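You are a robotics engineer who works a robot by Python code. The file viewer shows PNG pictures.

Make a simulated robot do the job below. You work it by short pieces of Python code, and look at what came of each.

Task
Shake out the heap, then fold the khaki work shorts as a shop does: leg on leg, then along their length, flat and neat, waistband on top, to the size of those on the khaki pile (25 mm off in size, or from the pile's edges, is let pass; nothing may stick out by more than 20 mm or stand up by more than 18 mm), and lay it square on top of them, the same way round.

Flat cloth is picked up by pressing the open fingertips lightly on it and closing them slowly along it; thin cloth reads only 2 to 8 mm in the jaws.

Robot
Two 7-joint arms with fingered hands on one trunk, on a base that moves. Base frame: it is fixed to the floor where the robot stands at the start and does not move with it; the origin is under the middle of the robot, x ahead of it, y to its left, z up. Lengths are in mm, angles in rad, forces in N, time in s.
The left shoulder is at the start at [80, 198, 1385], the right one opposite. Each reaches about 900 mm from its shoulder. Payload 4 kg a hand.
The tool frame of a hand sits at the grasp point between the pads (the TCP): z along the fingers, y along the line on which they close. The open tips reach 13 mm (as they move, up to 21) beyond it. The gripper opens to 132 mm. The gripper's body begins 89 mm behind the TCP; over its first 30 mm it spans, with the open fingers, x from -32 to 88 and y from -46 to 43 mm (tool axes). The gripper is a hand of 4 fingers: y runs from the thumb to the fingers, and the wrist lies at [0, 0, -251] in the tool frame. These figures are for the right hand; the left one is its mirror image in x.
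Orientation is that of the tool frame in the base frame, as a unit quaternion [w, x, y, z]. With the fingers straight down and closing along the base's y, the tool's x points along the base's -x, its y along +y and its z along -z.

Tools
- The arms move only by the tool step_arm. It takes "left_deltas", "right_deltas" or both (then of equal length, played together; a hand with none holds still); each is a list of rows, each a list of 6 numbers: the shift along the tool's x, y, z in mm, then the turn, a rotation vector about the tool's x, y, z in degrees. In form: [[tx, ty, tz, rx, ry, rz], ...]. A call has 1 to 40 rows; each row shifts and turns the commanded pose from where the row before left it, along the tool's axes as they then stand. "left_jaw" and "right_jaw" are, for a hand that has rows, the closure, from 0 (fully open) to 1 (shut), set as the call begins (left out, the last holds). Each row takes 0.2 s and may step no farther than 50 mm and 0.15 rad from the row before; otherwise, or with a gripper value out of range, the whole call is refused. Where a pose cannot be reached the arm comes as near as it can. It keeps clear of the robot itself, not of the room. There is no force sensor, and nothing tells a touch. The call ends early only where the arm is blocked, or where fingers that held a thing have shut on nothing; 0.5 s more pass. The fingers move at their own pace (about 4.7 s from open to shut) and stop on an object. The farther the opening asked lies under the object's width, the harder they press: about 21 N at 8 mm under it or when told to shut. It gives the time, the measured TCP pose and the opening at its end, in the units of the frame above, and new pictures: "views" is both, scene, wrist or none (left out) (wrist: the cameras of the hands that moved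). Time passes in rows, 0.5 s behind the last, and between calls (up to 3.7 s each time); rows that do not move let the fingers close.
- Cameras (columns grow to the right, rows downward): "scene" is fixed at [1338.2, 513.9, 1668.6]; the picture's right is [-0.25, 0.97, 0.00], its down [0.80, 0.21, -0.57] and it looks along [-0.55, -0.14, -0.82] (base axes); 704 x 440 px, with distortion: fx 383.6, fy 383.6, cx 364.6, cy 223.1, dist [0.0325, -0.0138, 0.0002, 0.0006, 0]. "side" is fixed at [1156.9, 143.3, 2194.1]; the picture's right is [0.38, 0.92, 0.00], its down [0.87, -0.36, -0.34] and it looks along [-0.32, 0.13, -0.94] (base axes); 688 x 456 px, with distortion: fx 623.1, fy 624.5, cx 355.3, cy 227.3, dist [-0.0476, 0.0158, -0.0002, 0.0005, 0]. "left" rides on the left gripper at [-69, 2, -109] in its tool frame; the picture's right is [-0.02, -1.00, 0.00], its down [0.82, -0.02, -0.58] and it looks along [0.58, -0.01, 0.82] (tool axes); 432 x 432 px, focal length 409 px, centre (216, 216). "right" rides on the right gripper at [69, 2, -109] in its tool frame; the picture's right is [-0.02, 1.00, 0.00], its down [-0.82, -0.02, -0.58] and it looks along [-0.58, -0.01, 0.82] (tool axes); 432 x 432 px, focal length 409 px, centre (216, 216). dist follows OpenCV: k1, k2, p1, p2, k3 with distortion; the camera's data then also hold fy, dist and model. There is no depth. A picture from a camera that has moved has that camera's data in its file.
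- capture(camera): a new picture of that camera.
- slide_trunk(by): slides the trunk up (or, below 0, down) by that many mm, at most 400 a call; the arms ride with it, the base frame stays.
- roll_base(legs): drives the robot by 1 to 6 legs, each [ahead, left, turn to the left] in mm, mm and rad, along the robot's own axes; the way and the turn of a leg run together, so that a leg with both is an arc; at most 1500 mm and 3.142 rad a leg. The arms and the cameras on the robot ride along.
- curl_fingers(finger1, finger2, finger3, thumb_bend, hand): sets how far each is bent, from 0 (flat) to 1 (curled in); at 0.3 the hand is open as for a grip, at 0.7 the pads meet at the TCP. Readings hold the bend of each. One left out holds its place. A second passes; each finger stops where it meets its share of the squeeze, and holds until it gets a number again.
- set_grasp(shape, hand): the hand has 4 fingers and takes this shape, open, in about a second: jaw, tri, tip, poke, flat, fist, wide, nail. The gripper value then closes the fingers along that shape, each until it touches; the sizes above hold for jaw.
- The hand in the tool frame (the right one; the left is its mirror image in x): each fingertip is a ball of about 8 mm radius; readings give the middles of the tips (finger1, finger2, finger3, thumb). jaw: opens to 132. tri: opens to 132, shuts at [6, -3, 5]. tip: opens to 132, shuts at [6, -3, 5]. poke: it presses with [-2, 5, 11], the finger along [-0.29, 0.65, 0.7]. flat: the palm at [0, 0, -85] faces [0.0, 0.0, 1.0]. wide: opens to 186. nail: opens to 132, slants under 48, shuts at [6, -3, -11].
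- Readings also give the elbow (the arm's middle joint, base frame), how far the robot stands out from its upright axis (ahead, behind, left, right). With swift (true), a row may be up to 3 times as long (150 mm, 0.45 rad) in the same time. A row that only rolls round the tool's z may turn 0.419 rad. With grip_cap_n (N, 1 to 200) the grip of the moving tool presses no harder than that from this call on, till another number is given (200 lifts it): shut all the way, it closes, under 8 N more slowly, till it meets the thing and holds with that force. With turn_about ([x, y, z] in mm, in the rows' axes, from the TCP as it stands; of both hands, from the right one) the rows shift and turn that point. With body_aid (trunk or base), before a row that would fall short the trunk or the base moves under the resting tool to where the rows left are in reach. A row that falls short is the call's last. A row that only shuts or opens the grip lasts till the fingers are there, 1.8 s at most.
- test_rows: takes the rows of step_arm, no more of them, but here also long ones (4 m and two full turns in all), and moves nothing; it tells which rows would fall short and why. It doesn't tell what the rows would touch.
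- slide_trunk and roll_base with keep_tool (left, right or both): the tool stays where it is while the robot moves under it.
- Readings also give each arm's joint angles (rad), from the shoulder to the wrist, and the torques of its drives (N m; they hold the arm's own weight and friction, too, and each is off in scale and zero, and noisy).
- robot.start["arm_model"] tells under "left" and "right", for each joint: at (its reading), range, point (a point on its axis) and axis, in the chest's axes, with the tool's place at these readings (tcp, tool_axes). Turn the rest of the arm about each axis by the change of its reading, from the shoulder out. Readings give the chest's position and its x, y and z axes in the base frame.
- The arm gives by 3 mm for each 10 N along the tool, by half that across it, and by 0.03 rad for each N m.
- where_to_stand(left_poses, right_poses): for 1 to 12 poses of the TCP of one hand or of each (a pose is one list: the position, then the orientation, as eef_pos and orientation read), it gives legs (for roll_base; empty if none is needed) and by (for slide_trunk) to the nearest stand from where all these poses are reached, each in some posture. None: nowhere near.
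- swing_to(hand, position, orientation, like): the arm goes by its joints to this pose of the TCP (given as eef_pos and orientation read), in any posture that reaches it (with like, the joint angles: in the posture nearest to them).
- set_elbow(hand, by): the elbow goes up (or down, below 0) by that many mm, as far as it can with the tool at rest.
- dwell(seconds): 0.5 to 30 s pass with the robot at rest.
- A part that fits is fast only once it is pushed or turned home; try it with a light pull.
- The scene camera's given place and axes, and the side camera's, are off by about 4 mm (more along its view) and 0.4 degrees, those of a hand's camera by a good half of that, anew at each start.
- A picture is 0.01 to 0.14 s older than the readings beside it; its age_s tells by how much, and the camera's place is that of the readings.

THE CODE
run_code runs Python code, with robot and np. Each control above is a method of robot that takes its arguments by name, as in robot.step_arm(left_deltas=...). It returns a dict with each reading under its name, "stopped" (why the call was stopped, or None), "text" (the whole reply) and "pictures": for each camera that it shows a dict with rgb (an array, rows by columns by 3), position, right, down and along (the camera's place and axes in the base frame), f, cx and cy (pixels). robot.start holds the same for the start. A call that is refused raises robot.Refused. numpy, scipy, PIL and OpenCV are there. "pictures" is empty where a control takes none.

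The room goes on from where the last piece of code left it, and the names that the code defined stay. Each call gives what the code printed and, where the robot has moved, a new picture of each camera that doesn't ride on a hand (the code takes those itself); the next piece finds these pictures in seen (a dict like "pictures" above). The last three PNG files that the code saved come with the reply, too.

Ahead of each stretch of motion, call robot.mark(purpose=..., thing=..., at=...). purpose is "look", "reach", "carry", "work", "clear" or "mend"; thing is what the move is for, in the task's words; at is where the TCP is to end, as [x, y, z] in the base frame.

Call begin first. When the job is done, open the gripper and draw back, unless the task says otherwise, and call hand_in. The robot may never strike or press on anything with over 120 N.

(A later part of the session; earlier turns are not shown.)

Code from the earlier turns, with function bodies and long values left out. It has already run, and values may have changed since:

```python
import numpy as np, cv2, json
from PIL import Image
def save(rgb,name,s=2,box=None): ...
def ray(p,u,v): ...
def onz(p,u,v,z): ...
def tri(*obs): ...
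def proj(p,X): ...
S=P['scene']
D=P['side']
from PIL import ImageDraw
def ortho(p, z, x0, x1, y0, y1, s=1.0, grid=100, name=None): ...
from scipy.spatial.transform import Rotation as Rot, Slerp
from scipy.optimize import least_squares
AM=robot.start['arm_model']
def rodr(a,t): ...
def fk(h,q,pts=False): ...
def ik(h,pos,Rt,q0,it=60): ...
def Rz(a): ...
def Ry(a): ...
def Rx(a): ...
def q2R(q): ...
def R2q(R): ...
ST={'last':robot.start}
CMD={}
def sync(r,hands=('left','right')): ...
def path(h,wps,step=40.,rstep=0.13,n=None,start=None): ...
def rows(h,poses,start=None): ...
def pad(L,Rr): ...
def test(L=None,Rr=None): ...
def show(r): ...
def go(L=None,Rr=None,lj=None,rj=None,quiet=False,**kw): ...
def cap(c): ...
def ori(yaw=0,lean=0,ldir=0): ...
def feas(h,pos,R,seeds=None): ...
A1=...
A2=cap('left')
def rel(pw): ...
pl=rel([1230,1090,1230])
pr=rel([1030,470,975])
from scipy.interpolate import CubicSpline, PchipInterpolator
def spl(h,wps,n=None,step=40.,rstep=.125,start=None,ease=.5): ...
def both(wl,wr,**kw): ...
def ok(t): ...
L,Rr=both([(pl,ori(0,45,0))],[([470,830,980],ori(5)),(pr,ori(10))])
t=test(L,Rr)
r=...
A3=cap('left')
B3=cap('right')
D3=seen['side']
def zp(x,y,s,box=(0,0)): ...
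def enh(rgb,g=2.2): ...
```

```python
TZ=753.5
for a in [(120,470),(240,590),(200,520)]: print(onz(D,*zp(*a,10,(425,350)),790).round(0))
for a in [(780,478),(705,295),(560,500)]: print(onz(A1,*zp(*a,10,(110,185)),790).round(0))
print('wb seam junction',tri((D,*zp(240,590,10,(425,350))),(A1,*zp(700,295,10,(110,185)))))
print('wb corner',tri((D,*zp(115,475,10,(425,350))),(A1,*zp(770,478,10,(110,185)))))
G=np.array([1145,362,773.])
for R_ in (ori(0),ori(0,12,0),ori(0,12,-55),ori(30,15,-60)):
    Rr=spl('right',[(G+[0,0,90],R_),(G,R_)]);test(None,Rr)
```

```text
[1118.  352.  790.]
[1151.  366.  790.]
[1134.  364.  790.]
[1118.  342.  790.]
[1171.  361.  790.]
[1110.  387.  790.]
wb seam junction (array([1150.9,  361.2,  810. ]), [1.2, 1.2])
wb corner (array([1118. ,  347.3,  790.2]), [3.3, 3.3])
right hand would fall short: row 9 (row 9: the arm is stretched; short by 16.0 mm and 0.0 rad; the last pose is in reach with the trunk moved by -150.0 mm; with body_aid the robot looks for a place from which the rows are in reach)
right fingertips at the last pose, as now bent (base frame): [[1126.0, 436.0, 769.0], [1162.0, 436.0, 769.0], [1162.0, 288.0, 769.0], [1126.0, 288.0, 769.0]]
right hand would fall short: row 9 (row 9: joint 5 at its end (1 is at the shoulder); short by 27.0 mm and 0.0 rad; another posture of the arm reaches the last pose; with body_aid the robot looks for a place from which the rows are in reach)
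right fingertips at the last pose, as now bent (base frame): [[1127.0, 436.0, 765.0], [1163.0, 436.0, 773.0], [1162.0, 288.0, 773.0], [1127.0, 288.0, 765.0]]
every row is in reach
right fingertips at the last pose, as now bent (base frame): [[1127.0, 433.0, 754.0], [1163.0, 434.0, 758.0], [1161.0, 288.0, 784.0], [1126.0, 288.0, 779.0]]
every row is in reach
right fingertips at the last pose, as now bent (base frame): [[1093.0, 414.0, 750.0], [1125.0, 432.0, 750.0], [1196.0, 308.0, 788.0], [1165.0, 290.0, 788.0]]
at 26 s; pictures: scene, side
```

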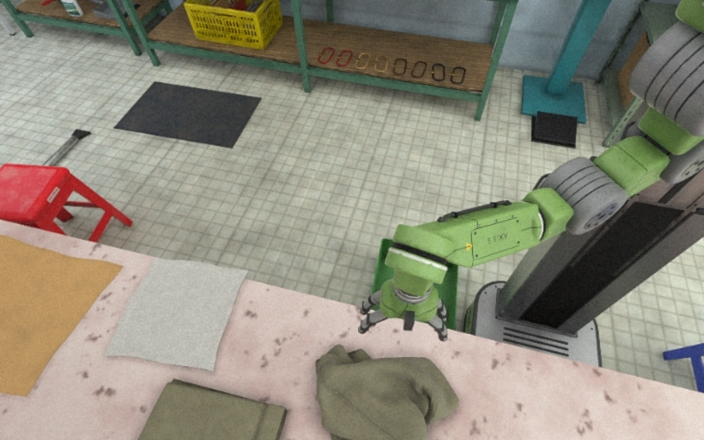

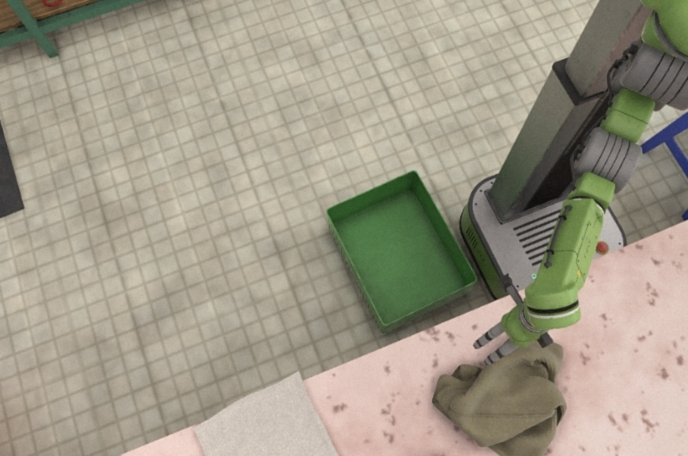

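```python
G=np.array([1138,360,782.]);RG=ori(20,7,-60)
Rr=spl('right',[(G+[-12,25,130],RG),(G+[0,0,65],RG)],n=11)
t=test(None,Rr+spl('right',[(G,RG)],start=Rr[-1]))
if ok(t):
    robot.mark(purpose='reach',thing='waistband corner of the shorts',at=G.tolist())
    go(None,Rr,rj=0.45)
    B4=cap('right')
def marks(p,pts,name,s=2.4,box=None,e=False):
    im=Image.fromarray(enh(p['rgb'],1.6) if e else p['rgb']);b=box or (0,0,im.width,im.height);im=im.crop(b)
    im=im.resize((int(im.width*s),int(im.height*s)),Image.LANCZOS);d=ImageDraw.Draw(im)
    if len(pts):
      uv,_=proj(p,pts)
      for i,(u,v) in enumerate(uv):
        x=(u+.5-b[0])*s;y=(v+.5-b[1])*s;d.ellipse([x-4,y-4,x+4,y+4],outline=(255,0,0),width=2);d.text((x+6,y),str(i),fill=(255,0,0))
    im.save(name)
def tips(p,R,w): return [p+R@np.array([a,b*(w/2+8),12]) for a in (18,-18) for b in (1,-1)]
marks(B4,[G,[1118,347,790],[1151,361,810]]+tips(G,RG,72),'a.png')
print(ST['last']['right_fingertips'])
```

```text
every row is in reach
right fingertips at the last pose, as now bent (base frame): [[1095.0, 422.0, 768.0], [1129.0, 434.0, 769.0], [1179.0, 296.0, 787.0], [1145.0, 284.0, 786.0]]
t 29.3 stopped None base [739.8, 1007.2, -0.004] chest [741.9, 1008.0, 1380.7]
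  left [1162.2, 1162.5, 1230.5] err [-2.  -0.3  0.8] 0.1 w 131.9 q [-0.26, -1.16, 1.66, 2.01, 0.57, -2.15, 2.46] elb [780.0, 1218.0, 1183.0]
  right [1136.8, 359.9, 847.2] err [-1.2 -0.1  0.2] 0.1 w 73.0 q [0.95, 0.35, 0.68, 0.42, 2.66, 1.59, -0.2] elb [947.0, 632.0, 1168.0]
[[18.1, 44.1, 5.0], [-17.7, 43.9, 4.3], [-18.4, -43.8, 5.6], [17.7, -44.2, 5.7]]
at 29 s; pictures: scene, side, a.png
```

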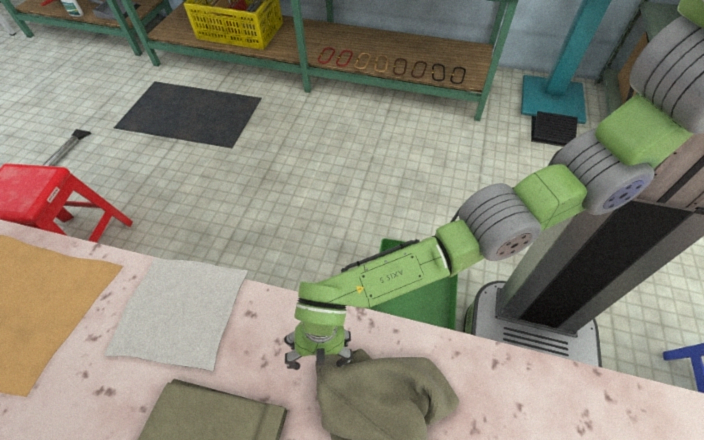

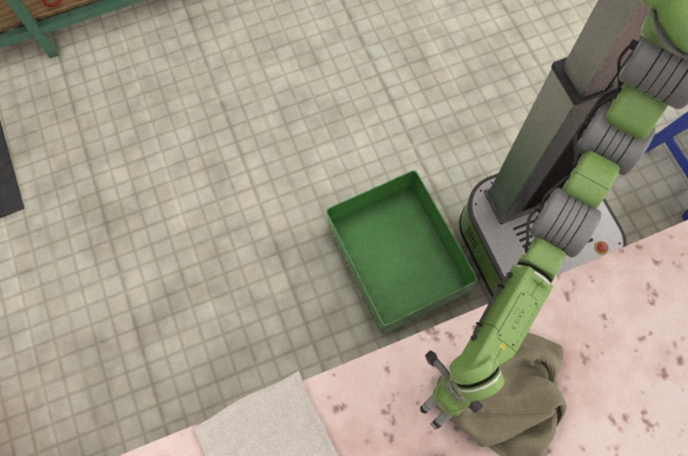

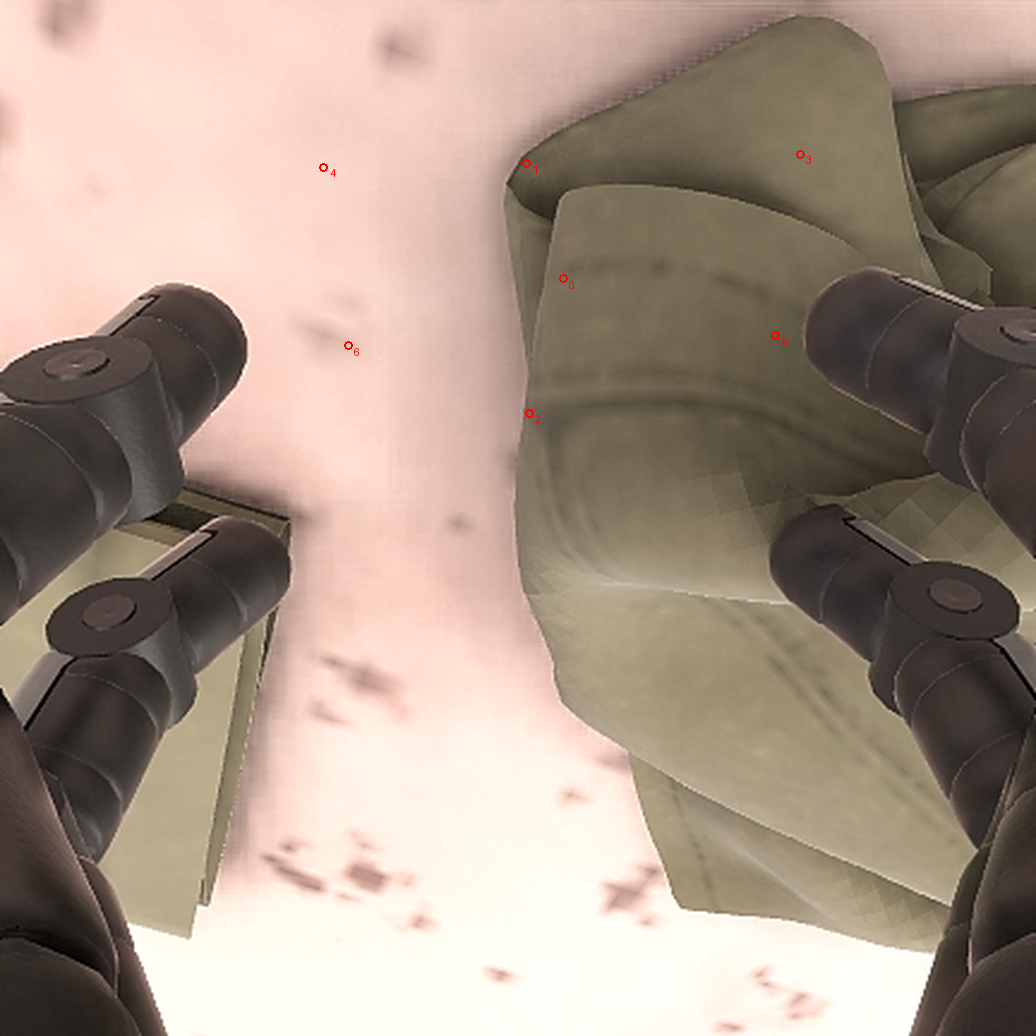

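```python
G=np.array([1148,363,779.])
robot.mark(purpose='reach',thing='waistband corner of the shorts',at=G.tolist())
r=go(None,spl('right',[(G,RG)],n=4))
def hold(h,n): return [CMD[h]]*n
r=go(None,hold('right',12),rj=1.0)
print(r['right_fingertips'],r['right_bend'])
B5=cap('right');save(B5['rgb'],'a.png',2.2)
```

```text
t 30.6 stopped None base [739.8, 1007.1, -0.004] chest [740.9, 1008.7, 1381.5]
  left [1161.6, 1162.8, 1230.5] err [-2.6  0.   0.8] 0.1 w 131.9 q [-0.26, -1.16, 1.65, 2.01, 0.56, -2.15, 2.46] elb [780.0, 1218.0, 1183.0]
  right [1147.1, 362.8, 782.6] err [-0.9 -0.2  3.6] 0.2 w 72.4 q [0.93, 0.6, 0.33, 0.29, 2.77, 1.3, -0.07] elb [969.0, 610.0, 1172.0]
t 36.5 stopped None base [739.8, 1007.2, -0.004] chest [741.7, 1008.2, 1381.3]
  left [1162.4, 1162.3, 1230.5] err [-1.8 -0.5  0.8] 0.2 w 131.9 q [-0.26, -1.16, 1.65, 2.01, 0.56, -2.15, 2.46] elb [780.0, 1218.0, 1183.0]
  right [1147.0, 362.9, 779.9] err [-1.  -0.1  0.9] 0.1 w 0.0 q [0.93, 0.6, 0.33, 0.29, 2.77, 1.29, -0.07] elb [968.0, 611.0, 1170.0]
[[16.9, 12.7, 4.8], [-18.3, 15.1, 6.2], [-18.4, -4.0, 4.8], [18.7, -3.7, 5.8]] [0.67, 0.66, 0.72, 0.7]
at 37 s; pictures: scene, side, a.png
```

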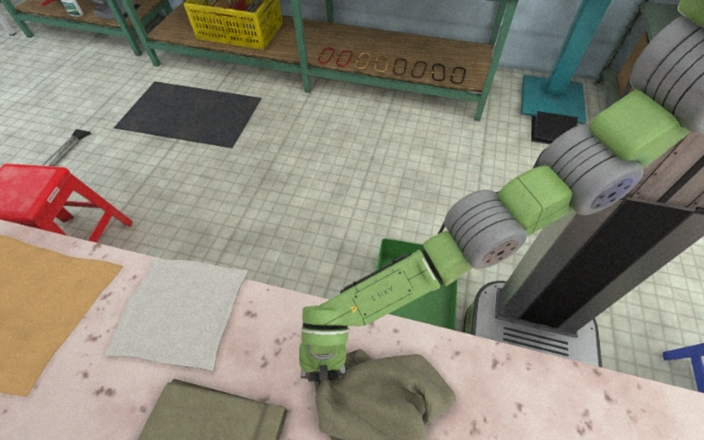

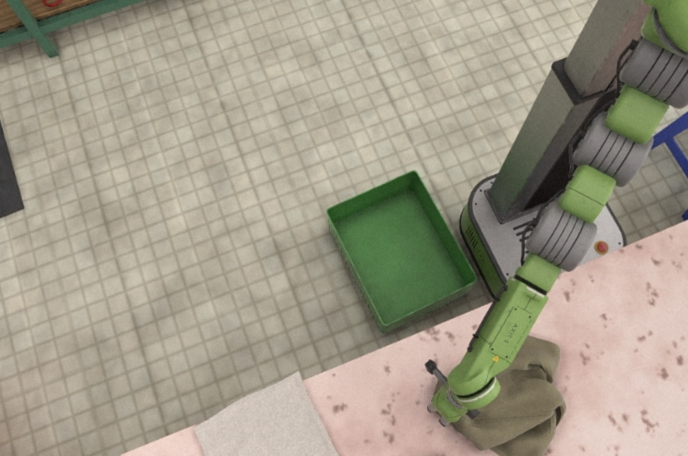

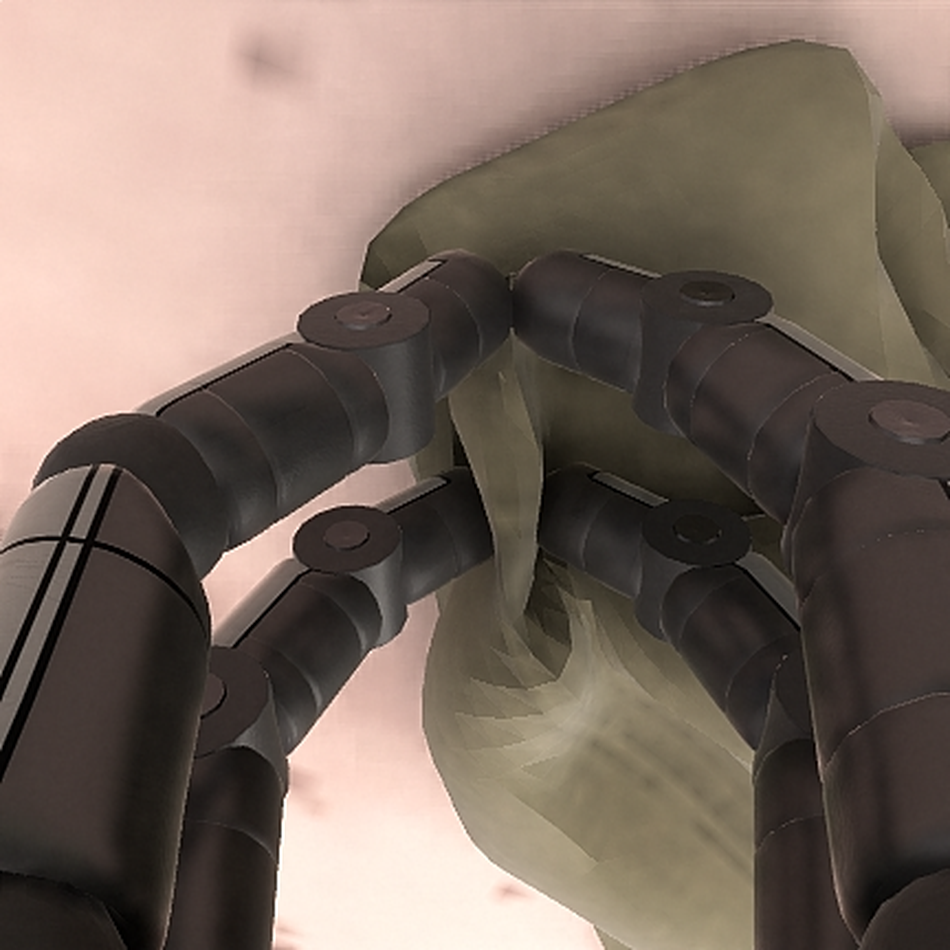

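```python
wp=[(G+[5,25,110],ori(15,12,-20)),([1220,560,1130],ori(-5,45,15)),([1290,740,1400],ori(-30,75,25))]
Rr=spl('right',wp,step=36);print(len(Rr))
t=test(None,Rr)
if ok(t):
    robot.mark(purpose='work',thing='shorts: lift the heap by the waistband corner',at=[1290,740,1400])
    r=go(None,Rr);print(r['right_fingertips'])
    B6=cap('right');A6=cap('left');save(B6['rgb'],'a.png',2);save(A6['rgb'],'b.png',2)
```

```text
24
right hand would fall short: row 14, 15, 16, 17, 18, 19, 20, 21, 22, 23, 24 (row 14: joint 5 at its end (1 is at the shoulder); short by 9.0 mm and 0.017 rad; another posture of the arm reaches the last pose; with body_aid the robot looks for a place from which the rows are in reach)
right fingertips at the last pose, as now bent (base frame): [[1283.0, 762.0, 1400.0], [1300.0, 739.0, 1422.0], [1301.0, 727.0, 1407.0], [1284.0, 753.0, 1387.0]]
at 37 s; pictures: scene, side
```

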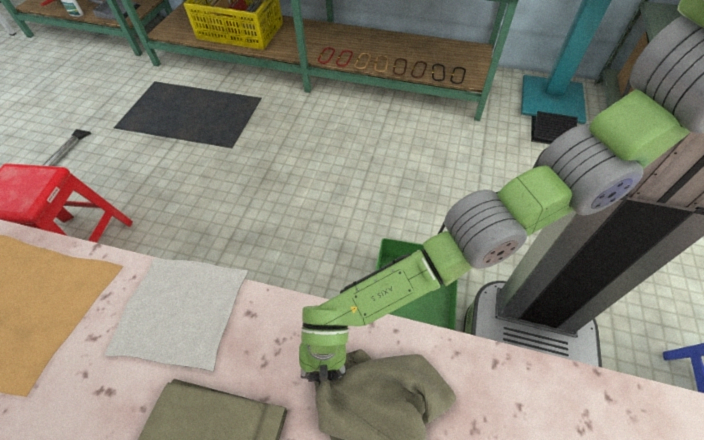

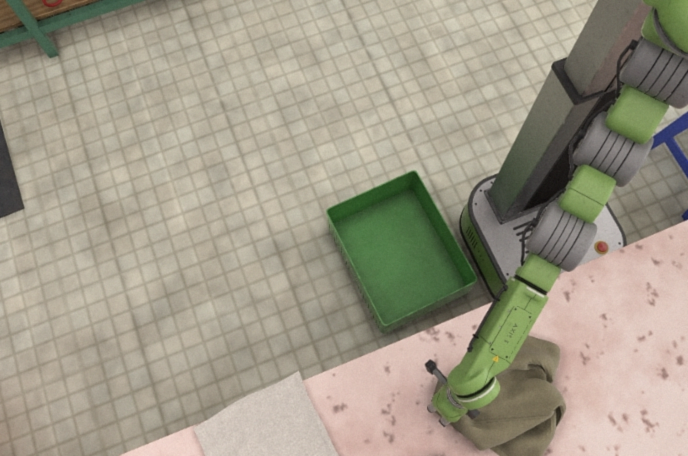

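```python
def chest(r=None):
    r=r or ST['last'];return np.array(r['chest position'],float),np.array(r['chest axes'],float).T
def wik(h,p,R,q0,ch=None):
    c,C=ch or chest();return ik(h,C.T@(np.array(p,float)-c),C.T@R,q0,it=100)
def wfk(h,q,ch=None):
    c,C=ch or chest();p,R,ps,ax=fk(h,q,True);return c+C@p,C@R,c+ps@C.T
def track(h,poses,q0=None,ch=None,verbose=True):
    q=np.array(q0 if q0 is not None else ST['last'][h+'_joint angles']);out=[]
    for p,R in poses:
        q,e=wik(h,p,R,q,ch);out.append((q,e))
        if verbose: print(np.round(p),np.round(q,2),round(e,1))
    return out
qr=np.array(ST['last']['right_joint angles'])
print(wfk('right',qr)[0])
for R_,nm in [(ori(-30,75,25),'a'),(ori(-90,75,25),'b'),(ori(-140,75,25),'c'),(ori(0,70,0),'d'),(ori(20,0,0),'e')]:
    for s5 in (-1,0.5):
      for s7 in (-2,0,2):
        q,e=wik('right',[1290,740,1400] if nm!='e' else [1200,700,900],R_,[0.3,-0.5,1.3,1.5,s5,-1.5,s7])
        if e<2: print(nm,np.round(q,2))
```

```text
[1146.77478067  361.20014788  780.91187057]
a [ 0.6  -0.07  1.32  1.52  1.65 -2.   -0.27]
a [ 0.6  -0.28  1.61  1.31  1.59 -1.9  -0.43]
a [ 0.6  -0.3   1.63  1.29  1.59 -1.89 -0.44]
a [ 0.6  -0.3   1.64  1.29  1.59 -1.89 -0.44]
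a [ 0.6  -0.29  1.62  1.3   1.59 -1.9  -0.44]
a [ 0.6  -0.05  1.29  1.54  1.65 -2.01 -0.25]
b [ 0.6  -0.1   1.36  1.49  1.64 -1.99  0.76]
b [ 0.6  -0.28  1.61  1.31  1.59 -1.9   0.62]
b [ 0.6  -0.3   1.64  1.29  1.59 -1.89  0.6 ]
b [ 0.6  -0.28  1.62  1.3   1.59 -1.9   0.62]
b [ 0.6  -0.17  1.46  1.42  1.62 -1.95  0.7 ]
c [ 0.6  -0.29  1.63  1.3  -2.77  1.89 -2.87]
c [ 0.6  -0.09  1.34  1.51  1.64 -1.99  1.64]
c [ 0.6  -0.29  1.62  1.3   1.59 -1.9   1.49]
c [ 0.6  -0.29  1.62  1.3   1.59 -1.9   1.49]
c [ 0.6  -0.28  1.61  1.31  1.59 -1.9   1.49]
d [ 0.29 -0.25  1.51  1.62  0.96 -2.05 -0.96]
d [ 0.29 -0.37  1.64  1.54  0.91 -1.96 -1.03]
d [ 0.29 -0.36  1.63  1.54  0.91 -1.96 -1.02]
d [ 0.29 -0.37  1.64  1.54  0.91 -1.95 -1.03]
d [ 0.29 -0.35  1.62  1.55  0.92 -1.97 -1.02]
d [ 0.29 -0.37  1.64  1.54  2.77  1.96  0.84]
e [ 0.28 -0.33  1.11  0.99  0.78 -2.2  -1.42]
e [ 0.28 -0.44  1.42  0.66  0.67 -2.01 -1.53]
e [ 0.28 -0.4   1.28  0.81  0.72 -2.1  -1.48]
e [ 0.28 -0.27  0.97  1.11  0.83 -2.28 -1.38]
at 37 s; pictures: none, as the robot has not moved
```

```python
wp=[(G+[8,25,110],ori(15,14,-45)),([1215,470,1060],ori(0,40,-35))]
Rr=spl('right',wp,step=36)
tr=track('right',Rr,verbose=False);print(np.round(tr[-1][0],2),tr[-1][1])
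H1=np.array([1290,740,1400.]);RH1=ori(-130,75,20)
qT,e=wik('right',H1,RH1,[0.6,-0.28,1.61,1.31,1.59,-1.9,1.3]);print(qT.round(2),e)
for s in np.linspace(0,1,9):
    p,R,ps=wfk('right',tr[-1][0]*(1-s)+qT*s);print(p.round(),R[:,2].round(2),R[:,0].round(2))
t=test(None,Rr)
```

```text
[ 0.75 -0.49  1.35  1.17  2.76  1.59  0.35] 0.007603794511061383
[ 0.56 -0.32  1.6   1.4   1.46 -1.87  1.28] 0.009617887495178078
[1215.  470. 1060.] [ 0.53 -0.37 -0.77] [-0.84 -0.11 -0.53]
[1222.  387. 1177.] [ 0.54 -0.73 -0.42] [-0.81 -0.31 -0.49]
[1225.  368. 1325.] [ 0.54 -0.84  0.05] [-0.78 -0.52 -0.35]
[1228.  420. 1462.] [ 0.55 -0.68  0.49] [-0.74 -0.66 -0.09]
[1236.  520. 1553.] [ 0.59 -0.32  0.74] [-0.69 -0.67  0.26]
[1252.  635. 1580.] [0.67 0.08 0.74] [-0.61 -0.51  0.6 ]
[1273.  724. 1547.] [0.77 0.38 0.51] [-0.47 -0.19  0.86]
[1290.  762. 1476.] [0.87 0.47 0.13] [-0.26  0.2   0.94]
[1290.  740. 1400.] [ 0.91  0.33 -0.26] [0.04 0.55 0.84]
every row is in reach
right fingertips at the last pose, as now bent (base frame): [[1202.0, 476.0, 1043.0], [1233.0, 483.0, 1061.0], [1230.0, 466.0, 1068.0], [1200.0, 463.0, 1048.0]]
at 37 s; pictures: scene, side
```

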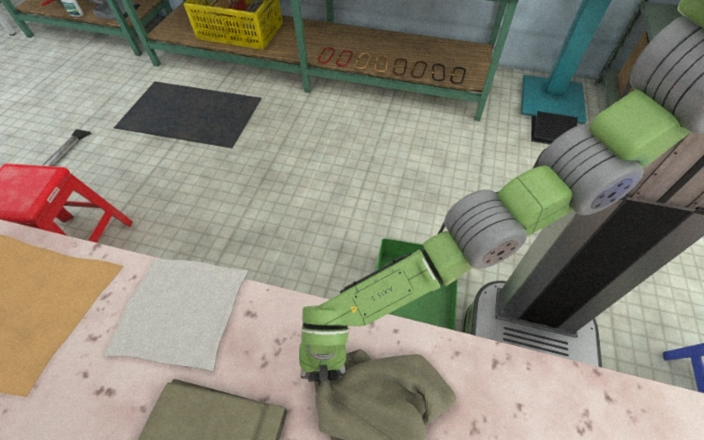

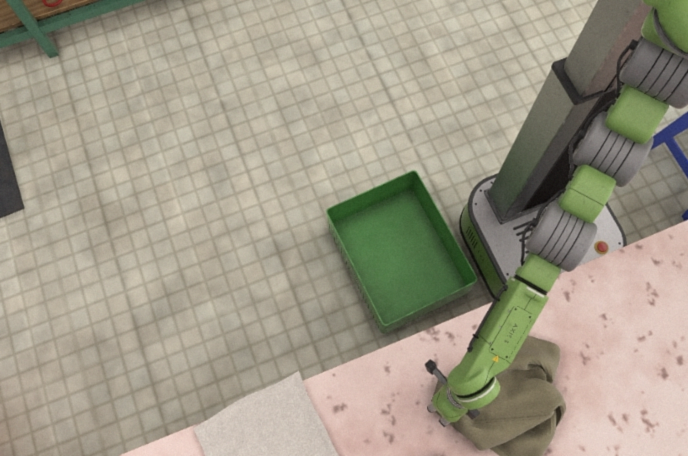

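```python
wp=[(G+[8,25,110],ori(15,14,-45)),([1240,500,1060],ori(-10,48,-35)),([1350,600,1250],ori(-60,85,-35))]
Rr=spl('right',wp,step=36)
tr=track('right',Rr,verbose=False);print([round(q[4],2) for q,e in tr],np.round(tr[-1][0],2),tr[-1][1])
for s in np.linspace(0,1,7):
    p,R,ps=wfk('right',tr[-1][0]*(1-s)+qT*s);print(p.round(),R[:,2].round(2),R[:,0].round(2))
t=test(None,Rr)
if ok(t):
    robot.mark(purpose='work',thing='shorts: lift the heap by the waistband corner',at=H1.tolist())
    r=go(None,Rr);print(r['right_fingertips'])
    B6=cap('right');save(B6['rgb'],'a.png',2)
```

```text
[np.float64(2.74), np.float64(2.73), np.float64(2.71), np.float64(2.69), np.float64(2.7), np.float64(2.74), np.float64(2.78), np.float64(2.81), np.float64(2.82), np.float64(2.81), np.float64(2.79), np.float64(2.8), np.float64(2.8), np.float64(2.78), np.float64(2.75), np.float64(2.7), np.float64(2.63), np.float64(2.56), np.float64(2.48), np.float64(2.4), np.float64(2.31)] [ 0.2  -0.41  1.08  1.55  2.31  0.96  2.2 ] 0.01321333506641858
[1350.  600. 1250.] [ 0.82 -0.57 -0.09] [ 0.18  0.39 -0.9 ]
[1330.  593. 1405.] [ 0.76 -0.52  0.4 ] [ 0.29 -0.27 -0.92]
[1298.  646. 1517.] [ 0.66 -0.24  0.71] [ 0.25 -0.82 -0.51]
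[1278.  727. 1562.] [0.63 0.15 0.76] [ 0.06 -0.99  0.14]
[1280.  789. 1540.] [0.71 0.45 0.55] [-0.12 -0.68  0.72]
[1293.  797. 1475.] [0.83 0.53 0.16] [-0.15 -0.06  0.99]
[1290.  740. 1400.] [ 0.91  0.33 -0.26] [0.04 0.55 0.84]
every row is in reach
right fingertips at the last pose, as now bent (base frame): [[1362.0, 612.0, 1240.0], [1357.0, 600.0, 1274.0], [1346.0, 587.0, 1266.0], [1354.0, 601.0, 1233.0]]
t 41.7 stopped None base [739.8, 1007.2, -0.004] chest [742.2, 1009.1, 1381.3]
  left [1162.8, 1163.1, 1230.2] err [-1.4  0.3  0.5] 0.1 w 131.9 q [-0.26, -1.16, 1.65, 2.01, 0.56, -2.15, 2.46] elb [780.0, 1218.0, 1183.0]
  right [1348.1, 599.3, 1250.7] err [-1.9 -0.7  0.7] 0.3 w 0.0 q [0.21, -0.35, 0.97, 1.64, 2.34, 1.0, 2.14] elb [888.0, 797.0, 1108.0]
[[17.6, 10.8, 5.9], [-18.4, 14.1, 5.9], [-18.7, -4.3, 5.8], [17.9, -3.3, 6.2]]
at 42 s; pictures: scene, side, a.png
```

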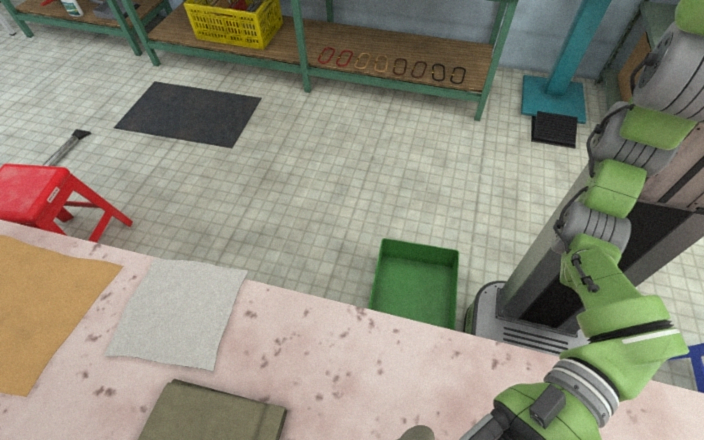

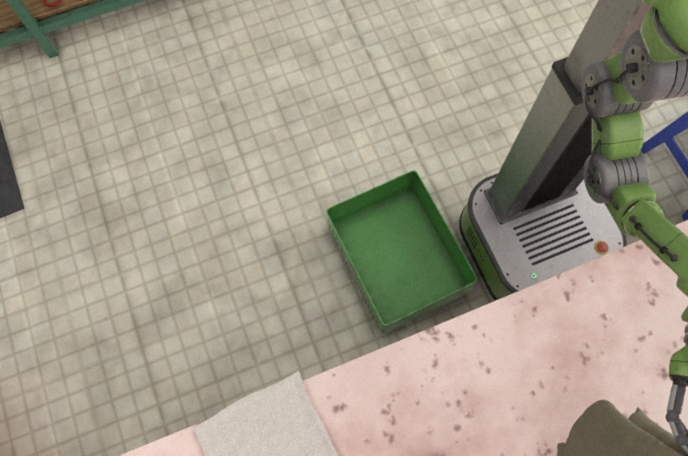

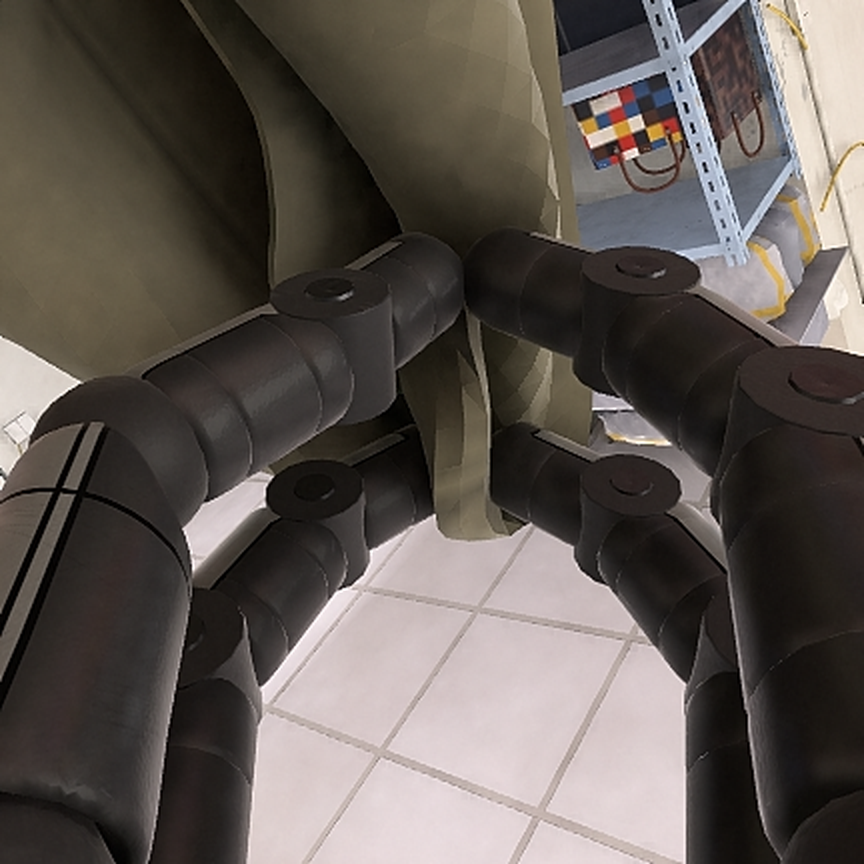

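```python
H1=np.array([1280,760,1420.]);RH1=ori(-135,80,15)
qT,e=wik('right',H1,RH1,qT);print(qT.round(2),e)
try:
    r=robot.swing_to(hand='right',position=H1.tolist(),orientation=[float(v) for v in R2q(RH1)],like=qT.tolist())
    ST['last']=r;CMD['right']=(H1,RH1);show(r);print(r['right_fingertips'])
    B6=cap('right');A6=cap('left');save(B6['rgb'],'a.png',2);save(A6['rgb'],'b.png',2)
except robot.Refused as ex: print('refused',ex)
```

```text
[ 0.48 -0.43  1.59  1.59  1.27 -1.75  1.33] 0.07396672248141581
refused it found no way there; nothing moved
at 46 s; pictures: scene, side
```

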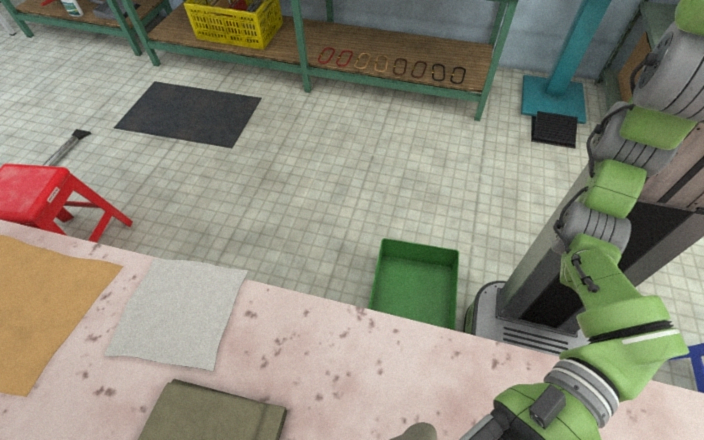

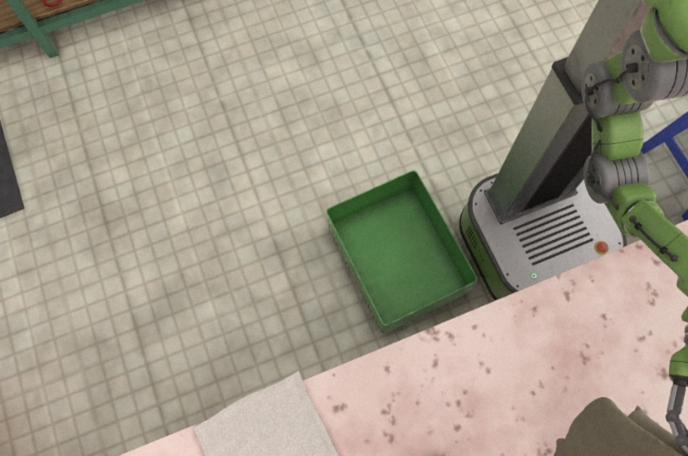

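```python
q0=np.array(ST['last']['right_joint angles']);p0=CMD['right'][0]
def jpath(h,q0,qT,pT,n):
    out=[];p0=CMD[h][0];qp=q0.copy();off0=p0-wfk(h,q0)[0];rg=np.array(AM[h]['range'])
    for s in np.arange(1,n+1)/n:
        qq=q0*(1-s)+qT*s;pt=p0*(1-s)+pT*s
        def res(a):
            q=np.r_[a,qq[4:]];return np.r_[wfk(h,q)[0]+off0*(1-s)-pt,40*(a-qq[:4])]
        a=least_squares(res,np.clip(qp[:4],rg[:4,0]+.03,rg[:4,1]-.03),bounds=(rg[:4,0]+.02,rg[:4,1]-.02)).x
        qp=np.r_[a,qq[4:]];p,R,_=wfk(h,qp);out.append((p+off0*(1-s),R,qp))
    return out
jp=jpath('right',q0,qT,H1,30)
for p,R,q in jp[::3]: print(p.round(),R[:,2].round(2),R[:,0].round(2),q.round(2))
Rr=[(p,Rot.from_matrix(R).as_matrix()) for p,R,q in jp]
rw=np.array(rows('right',Rr));print(np.linalg.norm(rw[:,3:],axis=1).max())
t=test(None,Rr)
```

```text
[1348.  605. 1256.] [ 0.82 -0.57 -0.03] [ 0.16  0.28 -0.95] [ 0.2  -0.38  0.97  1.64  2.3   0.91  2.12]
[1341.  621. 1273.] [ 0.84 -0.53  0.15] [ 0.12 -0.09 -0.99] [ 0.18 -0.47  0.99  1.63  2.2   0.63  2.04]
[1334.  637. 1290.] [ 0.85 -0.44  0.3 ] [ 0.08 -0.46 -0.89] [ 0.21 -0.54  1.    1.61  2.09  0.36  1.95]
[1328.  653. 1307.] [ 0.86 -0.31  0.41] [ 0.03 -0.76 -0.65] [ 0.27 -0.59  1.02  1.59  1.98  0.08  1.87]
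[1321.  669. 1324.] [ 0.87 -0.15  0.47] [-0.01 -0.95 -0.3 ] [ 0.35 -0.62  1.06  1.57  1.88 -0.19  1.79]
[1314.  685. 1341.] [0.89 0.01 0.46] [-0.04 -0.99  0.1 ] [ 0.44 -0.63  1.12  1.57  1.77 -0.47  1.71]
[1307.  701. 1358.] [0.91 0.16 0.39] [-0.07 -0.86  0.5 ] [ 0.52 -0.62  1.2   1.58  1.66 -0.74  1.63]
[1300.  718. 1375.] [0.93 0.27 0.26] [-0.07 -0.56  0.82] [ 0.58 -0.6   1.29  1.59  1.56 -1.02  1.54]
[1293.  734. 1392.] [0.94 0.32 0.09] [-0.05 -0.15  0.99] [ 0.59 -0.55  1.4   1.61  1.45 -1.29  1.46]
[1285.  750. 1409.] [ 0.95  0.3  -0.08] [-0.01  0.28  0.96] [ 0.54 -0.48  1.52  1.6   1.34 -1.57  1.38]
8.576504713247472
every row is in reach
right fingertips at the last pose, as now bent (base frame): [[1286.0, 762.0, 1441.0], [1287.0, 740.0, 1412.0], [1281.0, 755.0, 1403.0], [1282.0, 773.0, 1434.0]]
at 48 s; pictures: scene, side
```

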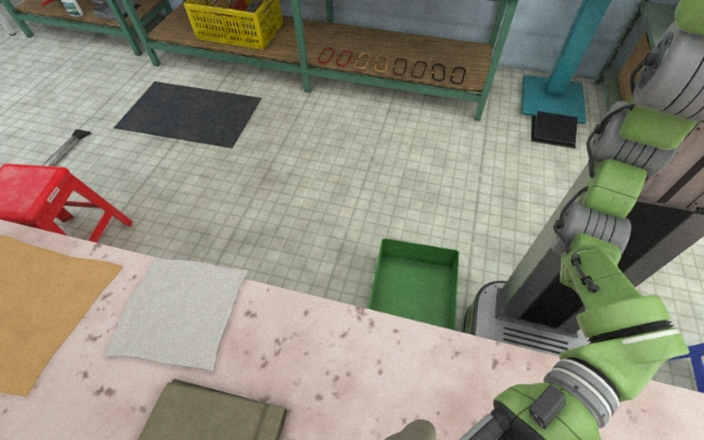

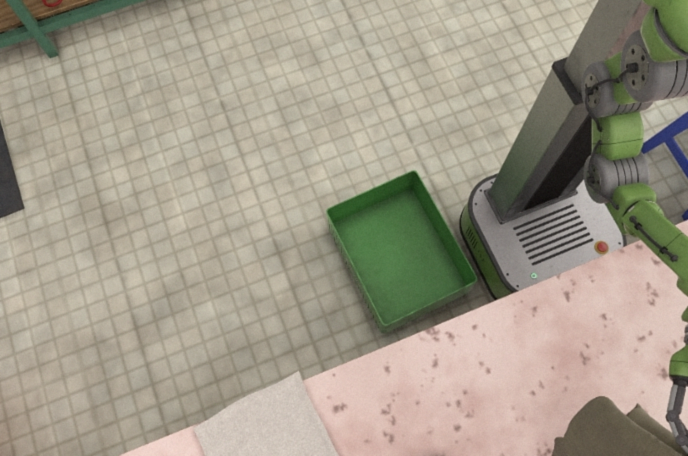

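```python
def campose(h,cam,target,roll=0):
    """tool pose whose camera sits at cam and looks at target; roll 0: camera above the fingers"""
    cam=np.array(cam,float);a=np.array(target,float)-cam;a/=np.linalg.norm(a)
    rt=np.cross(a,[0,0,1.]);rt/=np.linalg.norm(rt);dn=np.cross(a,rt)
    Cw=np.stack([rt,dn,a],1)@Rz(roll)
    if h=='left': Ct=np.array([[0,-1,0],[.8165,0,-.5774],[.5774,0,.8165]]).T;off=np.array([-69,2,-109.])
    else: Ct=np.array([[0,1,0],[-.8165,0,-.5774],[-.5774,0,.8165]]).T;off=np.array([69,2,-109.])
    R=Rot.from_matrix(Cw@Ct.T).as_matrix();return cam-R@off,R
jp=jpath('right',q0,qT,H1,32);Rr=[(p,Rot.from_matrix(R).as_matrix()) for p,R,q in jp]
for cam in ([1150,1200,1330],[1100,1180,1350],[1200,1230,1330]):
    p,R=campose('left',cam,[1280,760,1090])
    L=spl('left',[(p,R)],n=32)
    tr=track('left',L,verbose=False);print(cam,p.round(),R[:,2].round(2),R[:,0].round(2),tr[-1][0].round(2),max(e for q,e in tr),wfk('left',tr[-1][0])[2][[3,5,6]].round())
    t=test(L,Rr)
```

```text
[1150, 1200, 1330] [1181. 1087. 1276.] [ 0.28 -0.95  0.13] [ 0.04 -0.13 -0.99] [ 0.4  -0.55  1.12  1.54  2.37 -1.94  1.18] 0.48733961387185704 [[ 852. 1219. 1117.]
 [1111. 1326. 1243.]
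 [1130. 1259. 1252.]]
every row is in reach
left fingertips at the last pose, as now bent (base frame): [[1251.0, 1106.0, 1296.0], [1252.0, 1101.0, 1260.0], [1110.0, 1059.0, 1259.0], [1109.0, 1064.0, 1295.0]]
right fingertips at the last pose, as now bent (base frame): [[1287.0, 762.0, 1441.0], [1287.0, 740.0, 1412.0], [1282.0, 755.0, 1403.0], [1282.0, 773.0, 1434.0]]
[1100, 1180, 1350] [1144. 1073. 1292.] [ 0.39 -0.91  0.1 ] [ 0.04 -0.09 -1.  ] [ 0.41 -0.73  1.09  1.87  2.23 -1.83  1.23] 0.4789734949602503 [[ 802. 1197. 1112.]
 [1045. 1303. 1267.]
 [1072. 1239. 1274.]]
every row is in reach
left fingertips at the last pose, as now bent (base frame): [[1210.0, 1100.0, 1311.0], [1212.0, 1096.0, 1275.0], [1076.0, 1038.0, 1275.0], [1074.0, 1042.0, 1310.0]]
right fingertips at the last pose, as now bent (base frame): [[1287.0, 762.0, 1441.0], [1287.0, 740.0, 1412.0], [1282.0, 755.0, 1403.0], [1282.0, 773.0, 1434.0]]
[1200, 1230, 1330] [1218. 1113. 1278.] [ 0.17 -0.97  0.15] [ 0.02 -0.15 -0.99] [ 0.41 -0.33  1.18  1.17  2.54 -2.12  1.22] 0.4991318399963746 [[ 909. 1244. 1139.]
 [1176. 1358. 1241.]
 [1188. 1290. 1251.]]
every row is in reach
left fingertips at the last pose, as now bent (base frame): [[1289.0, 1123.0, 1298.0], [1290.0, 1118.0, 1262.0], [1144.0, 1093.0, 1262.0], [1143.0, 1099.0, 1297.0]]
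right fingertips at the last pose, as now bent (base frame): [[1287.0, 762.0, 1441.0], [1287.0, 740.0, 1412.0], [1282.0, 755.0, 1403.0], [1282.0, 773.0, 1434.0]]
at 48 s; pictures: scene, side
```

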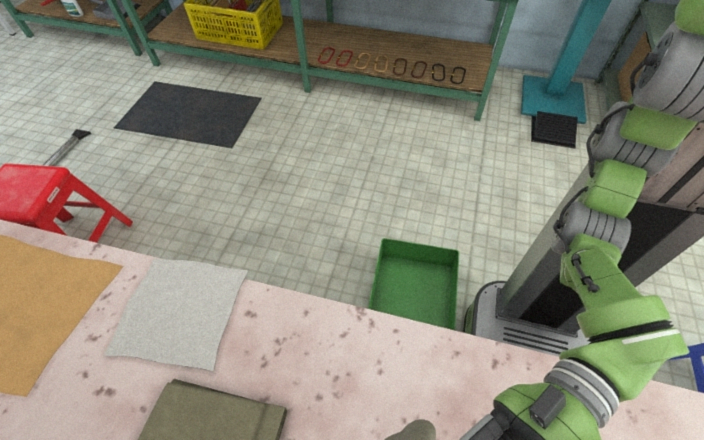

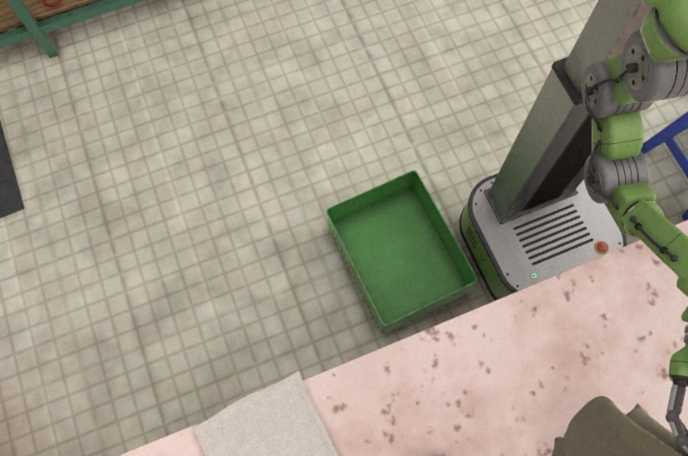

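```python
p,R=campose('left',[1100,1190,1340],[1280,760,1090])
L=spl('left',[(p,R)],n=32)
robot.mark(purpose='work',thing='shorts: hang them out by the waistband corner',at=H1.tolist())
r=go(L,Rr);print(r['right_fingertips'])
B6=cap('right');A6=cap('left');save(B6['rgb'],'a.png',2);save(A6['rgb'],'b.png',2.4)
```

```text
t: 51.2
left_eef_pos: [1156.9, 1142.4, 1245.0]
left_orientation: [0.471, 0.106, 0.868, -0.115]
left_width: 131.9
left_shape: jaw
left_bend: [0.3, 0.3, 0.3, 0.3]
left_fingertips: [[-17.6, 73.7, 4.7], [17.8, 73.6, 5.1], [18.6, -74.1, 5.0], [-18.7, -74.5, 4.8]]
left_joint angles: [0.084, -1.127, 1.377, 2.253, 0.965, -1.866, 2.025]
left_joint torques: [0.02, -0.4, 8.12, 6.59, 0.24, 0.82, -0.1]
left_elbow: [746.0, 1201.0, 1156.0]
right_eef_pos: [1328.3, 646.2, 1300.7]
right_orientation: [0.722, -0.057, 0.56, -0.402]
right_width: 0.0
right_shape: jaw
right_bend: [0.68, 0.66, 0.72, 0.7]
right_fingertips: [[17.6, 10.8, 5.9], [-18.4, 14.1, 5.9], [-18.5, -3.6, 5.2], [19.0, -2.5, 6.0]]
right_joint angles: [0.243, -0.511, 0.909, 1.674, 2.196, 0.223, 1.728]
right_joint torques: [0.67, 7.71, 12.66, 8.0, -0.07, -0.77, 0.05]
right_elbow: [836.0, 808.0, 1094.0]
left joints allow a turn about the tool's z of: [5.76, -0.873]
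right joints allow a turn about the tool's z of: [1.571, -1.396]
trunk travel left (down, up): [-791.0, 49.0]
robot x, y, heading: [739.8, 1007.2, -0.004]
stands out: [610.0, 280.0, 280.0, 400.0]
chest position: [742.0, 1009.3, 1381.3]
chest axes: [[1.0, -0.0024, -0.0012], [0.0024, 1.0, 0.0003], [0.0012, -0.0003, 1.0]]
stopped in row 11 (left hand): the arm was blocked (arm near the robot's body); the commanded pose is now the measured one
t 51.2 stopped stopped in row 11 (left hand): the arm was blocked (arm near the robot's body); the commanded pose is now the measured one base [739.8, 1007.2, -0.004] chest [742.0, 1009.3, 1381.3]
  left [1156.9, 1142.4, 1245.0] err [ 13.7  60.8 -39.9] 61.6 w 131.9 q [0.08, -1.13, 1.38, 2.25, 0.96, -1.87, 2.02] elb [746.0, 1201.0, 1156.0]
  right [1328.3, 646.2, 1300.7] err [  48.3 -113.8 -119.3] 171.8 w 0.0 q [0.24, -0.51, 0.91, 1.67, 2.2, 0.22, 1.73] elb [836.0, 808.0, 1094.0]
[[17.6, 10.8, 5.9], [-18.4, 14.1, 5.9], [-18.5, -3.6, 5.2], [19.0, -2.5, 6.0]]
at 52 s; pictures: scene, side, a.png, b.png
```

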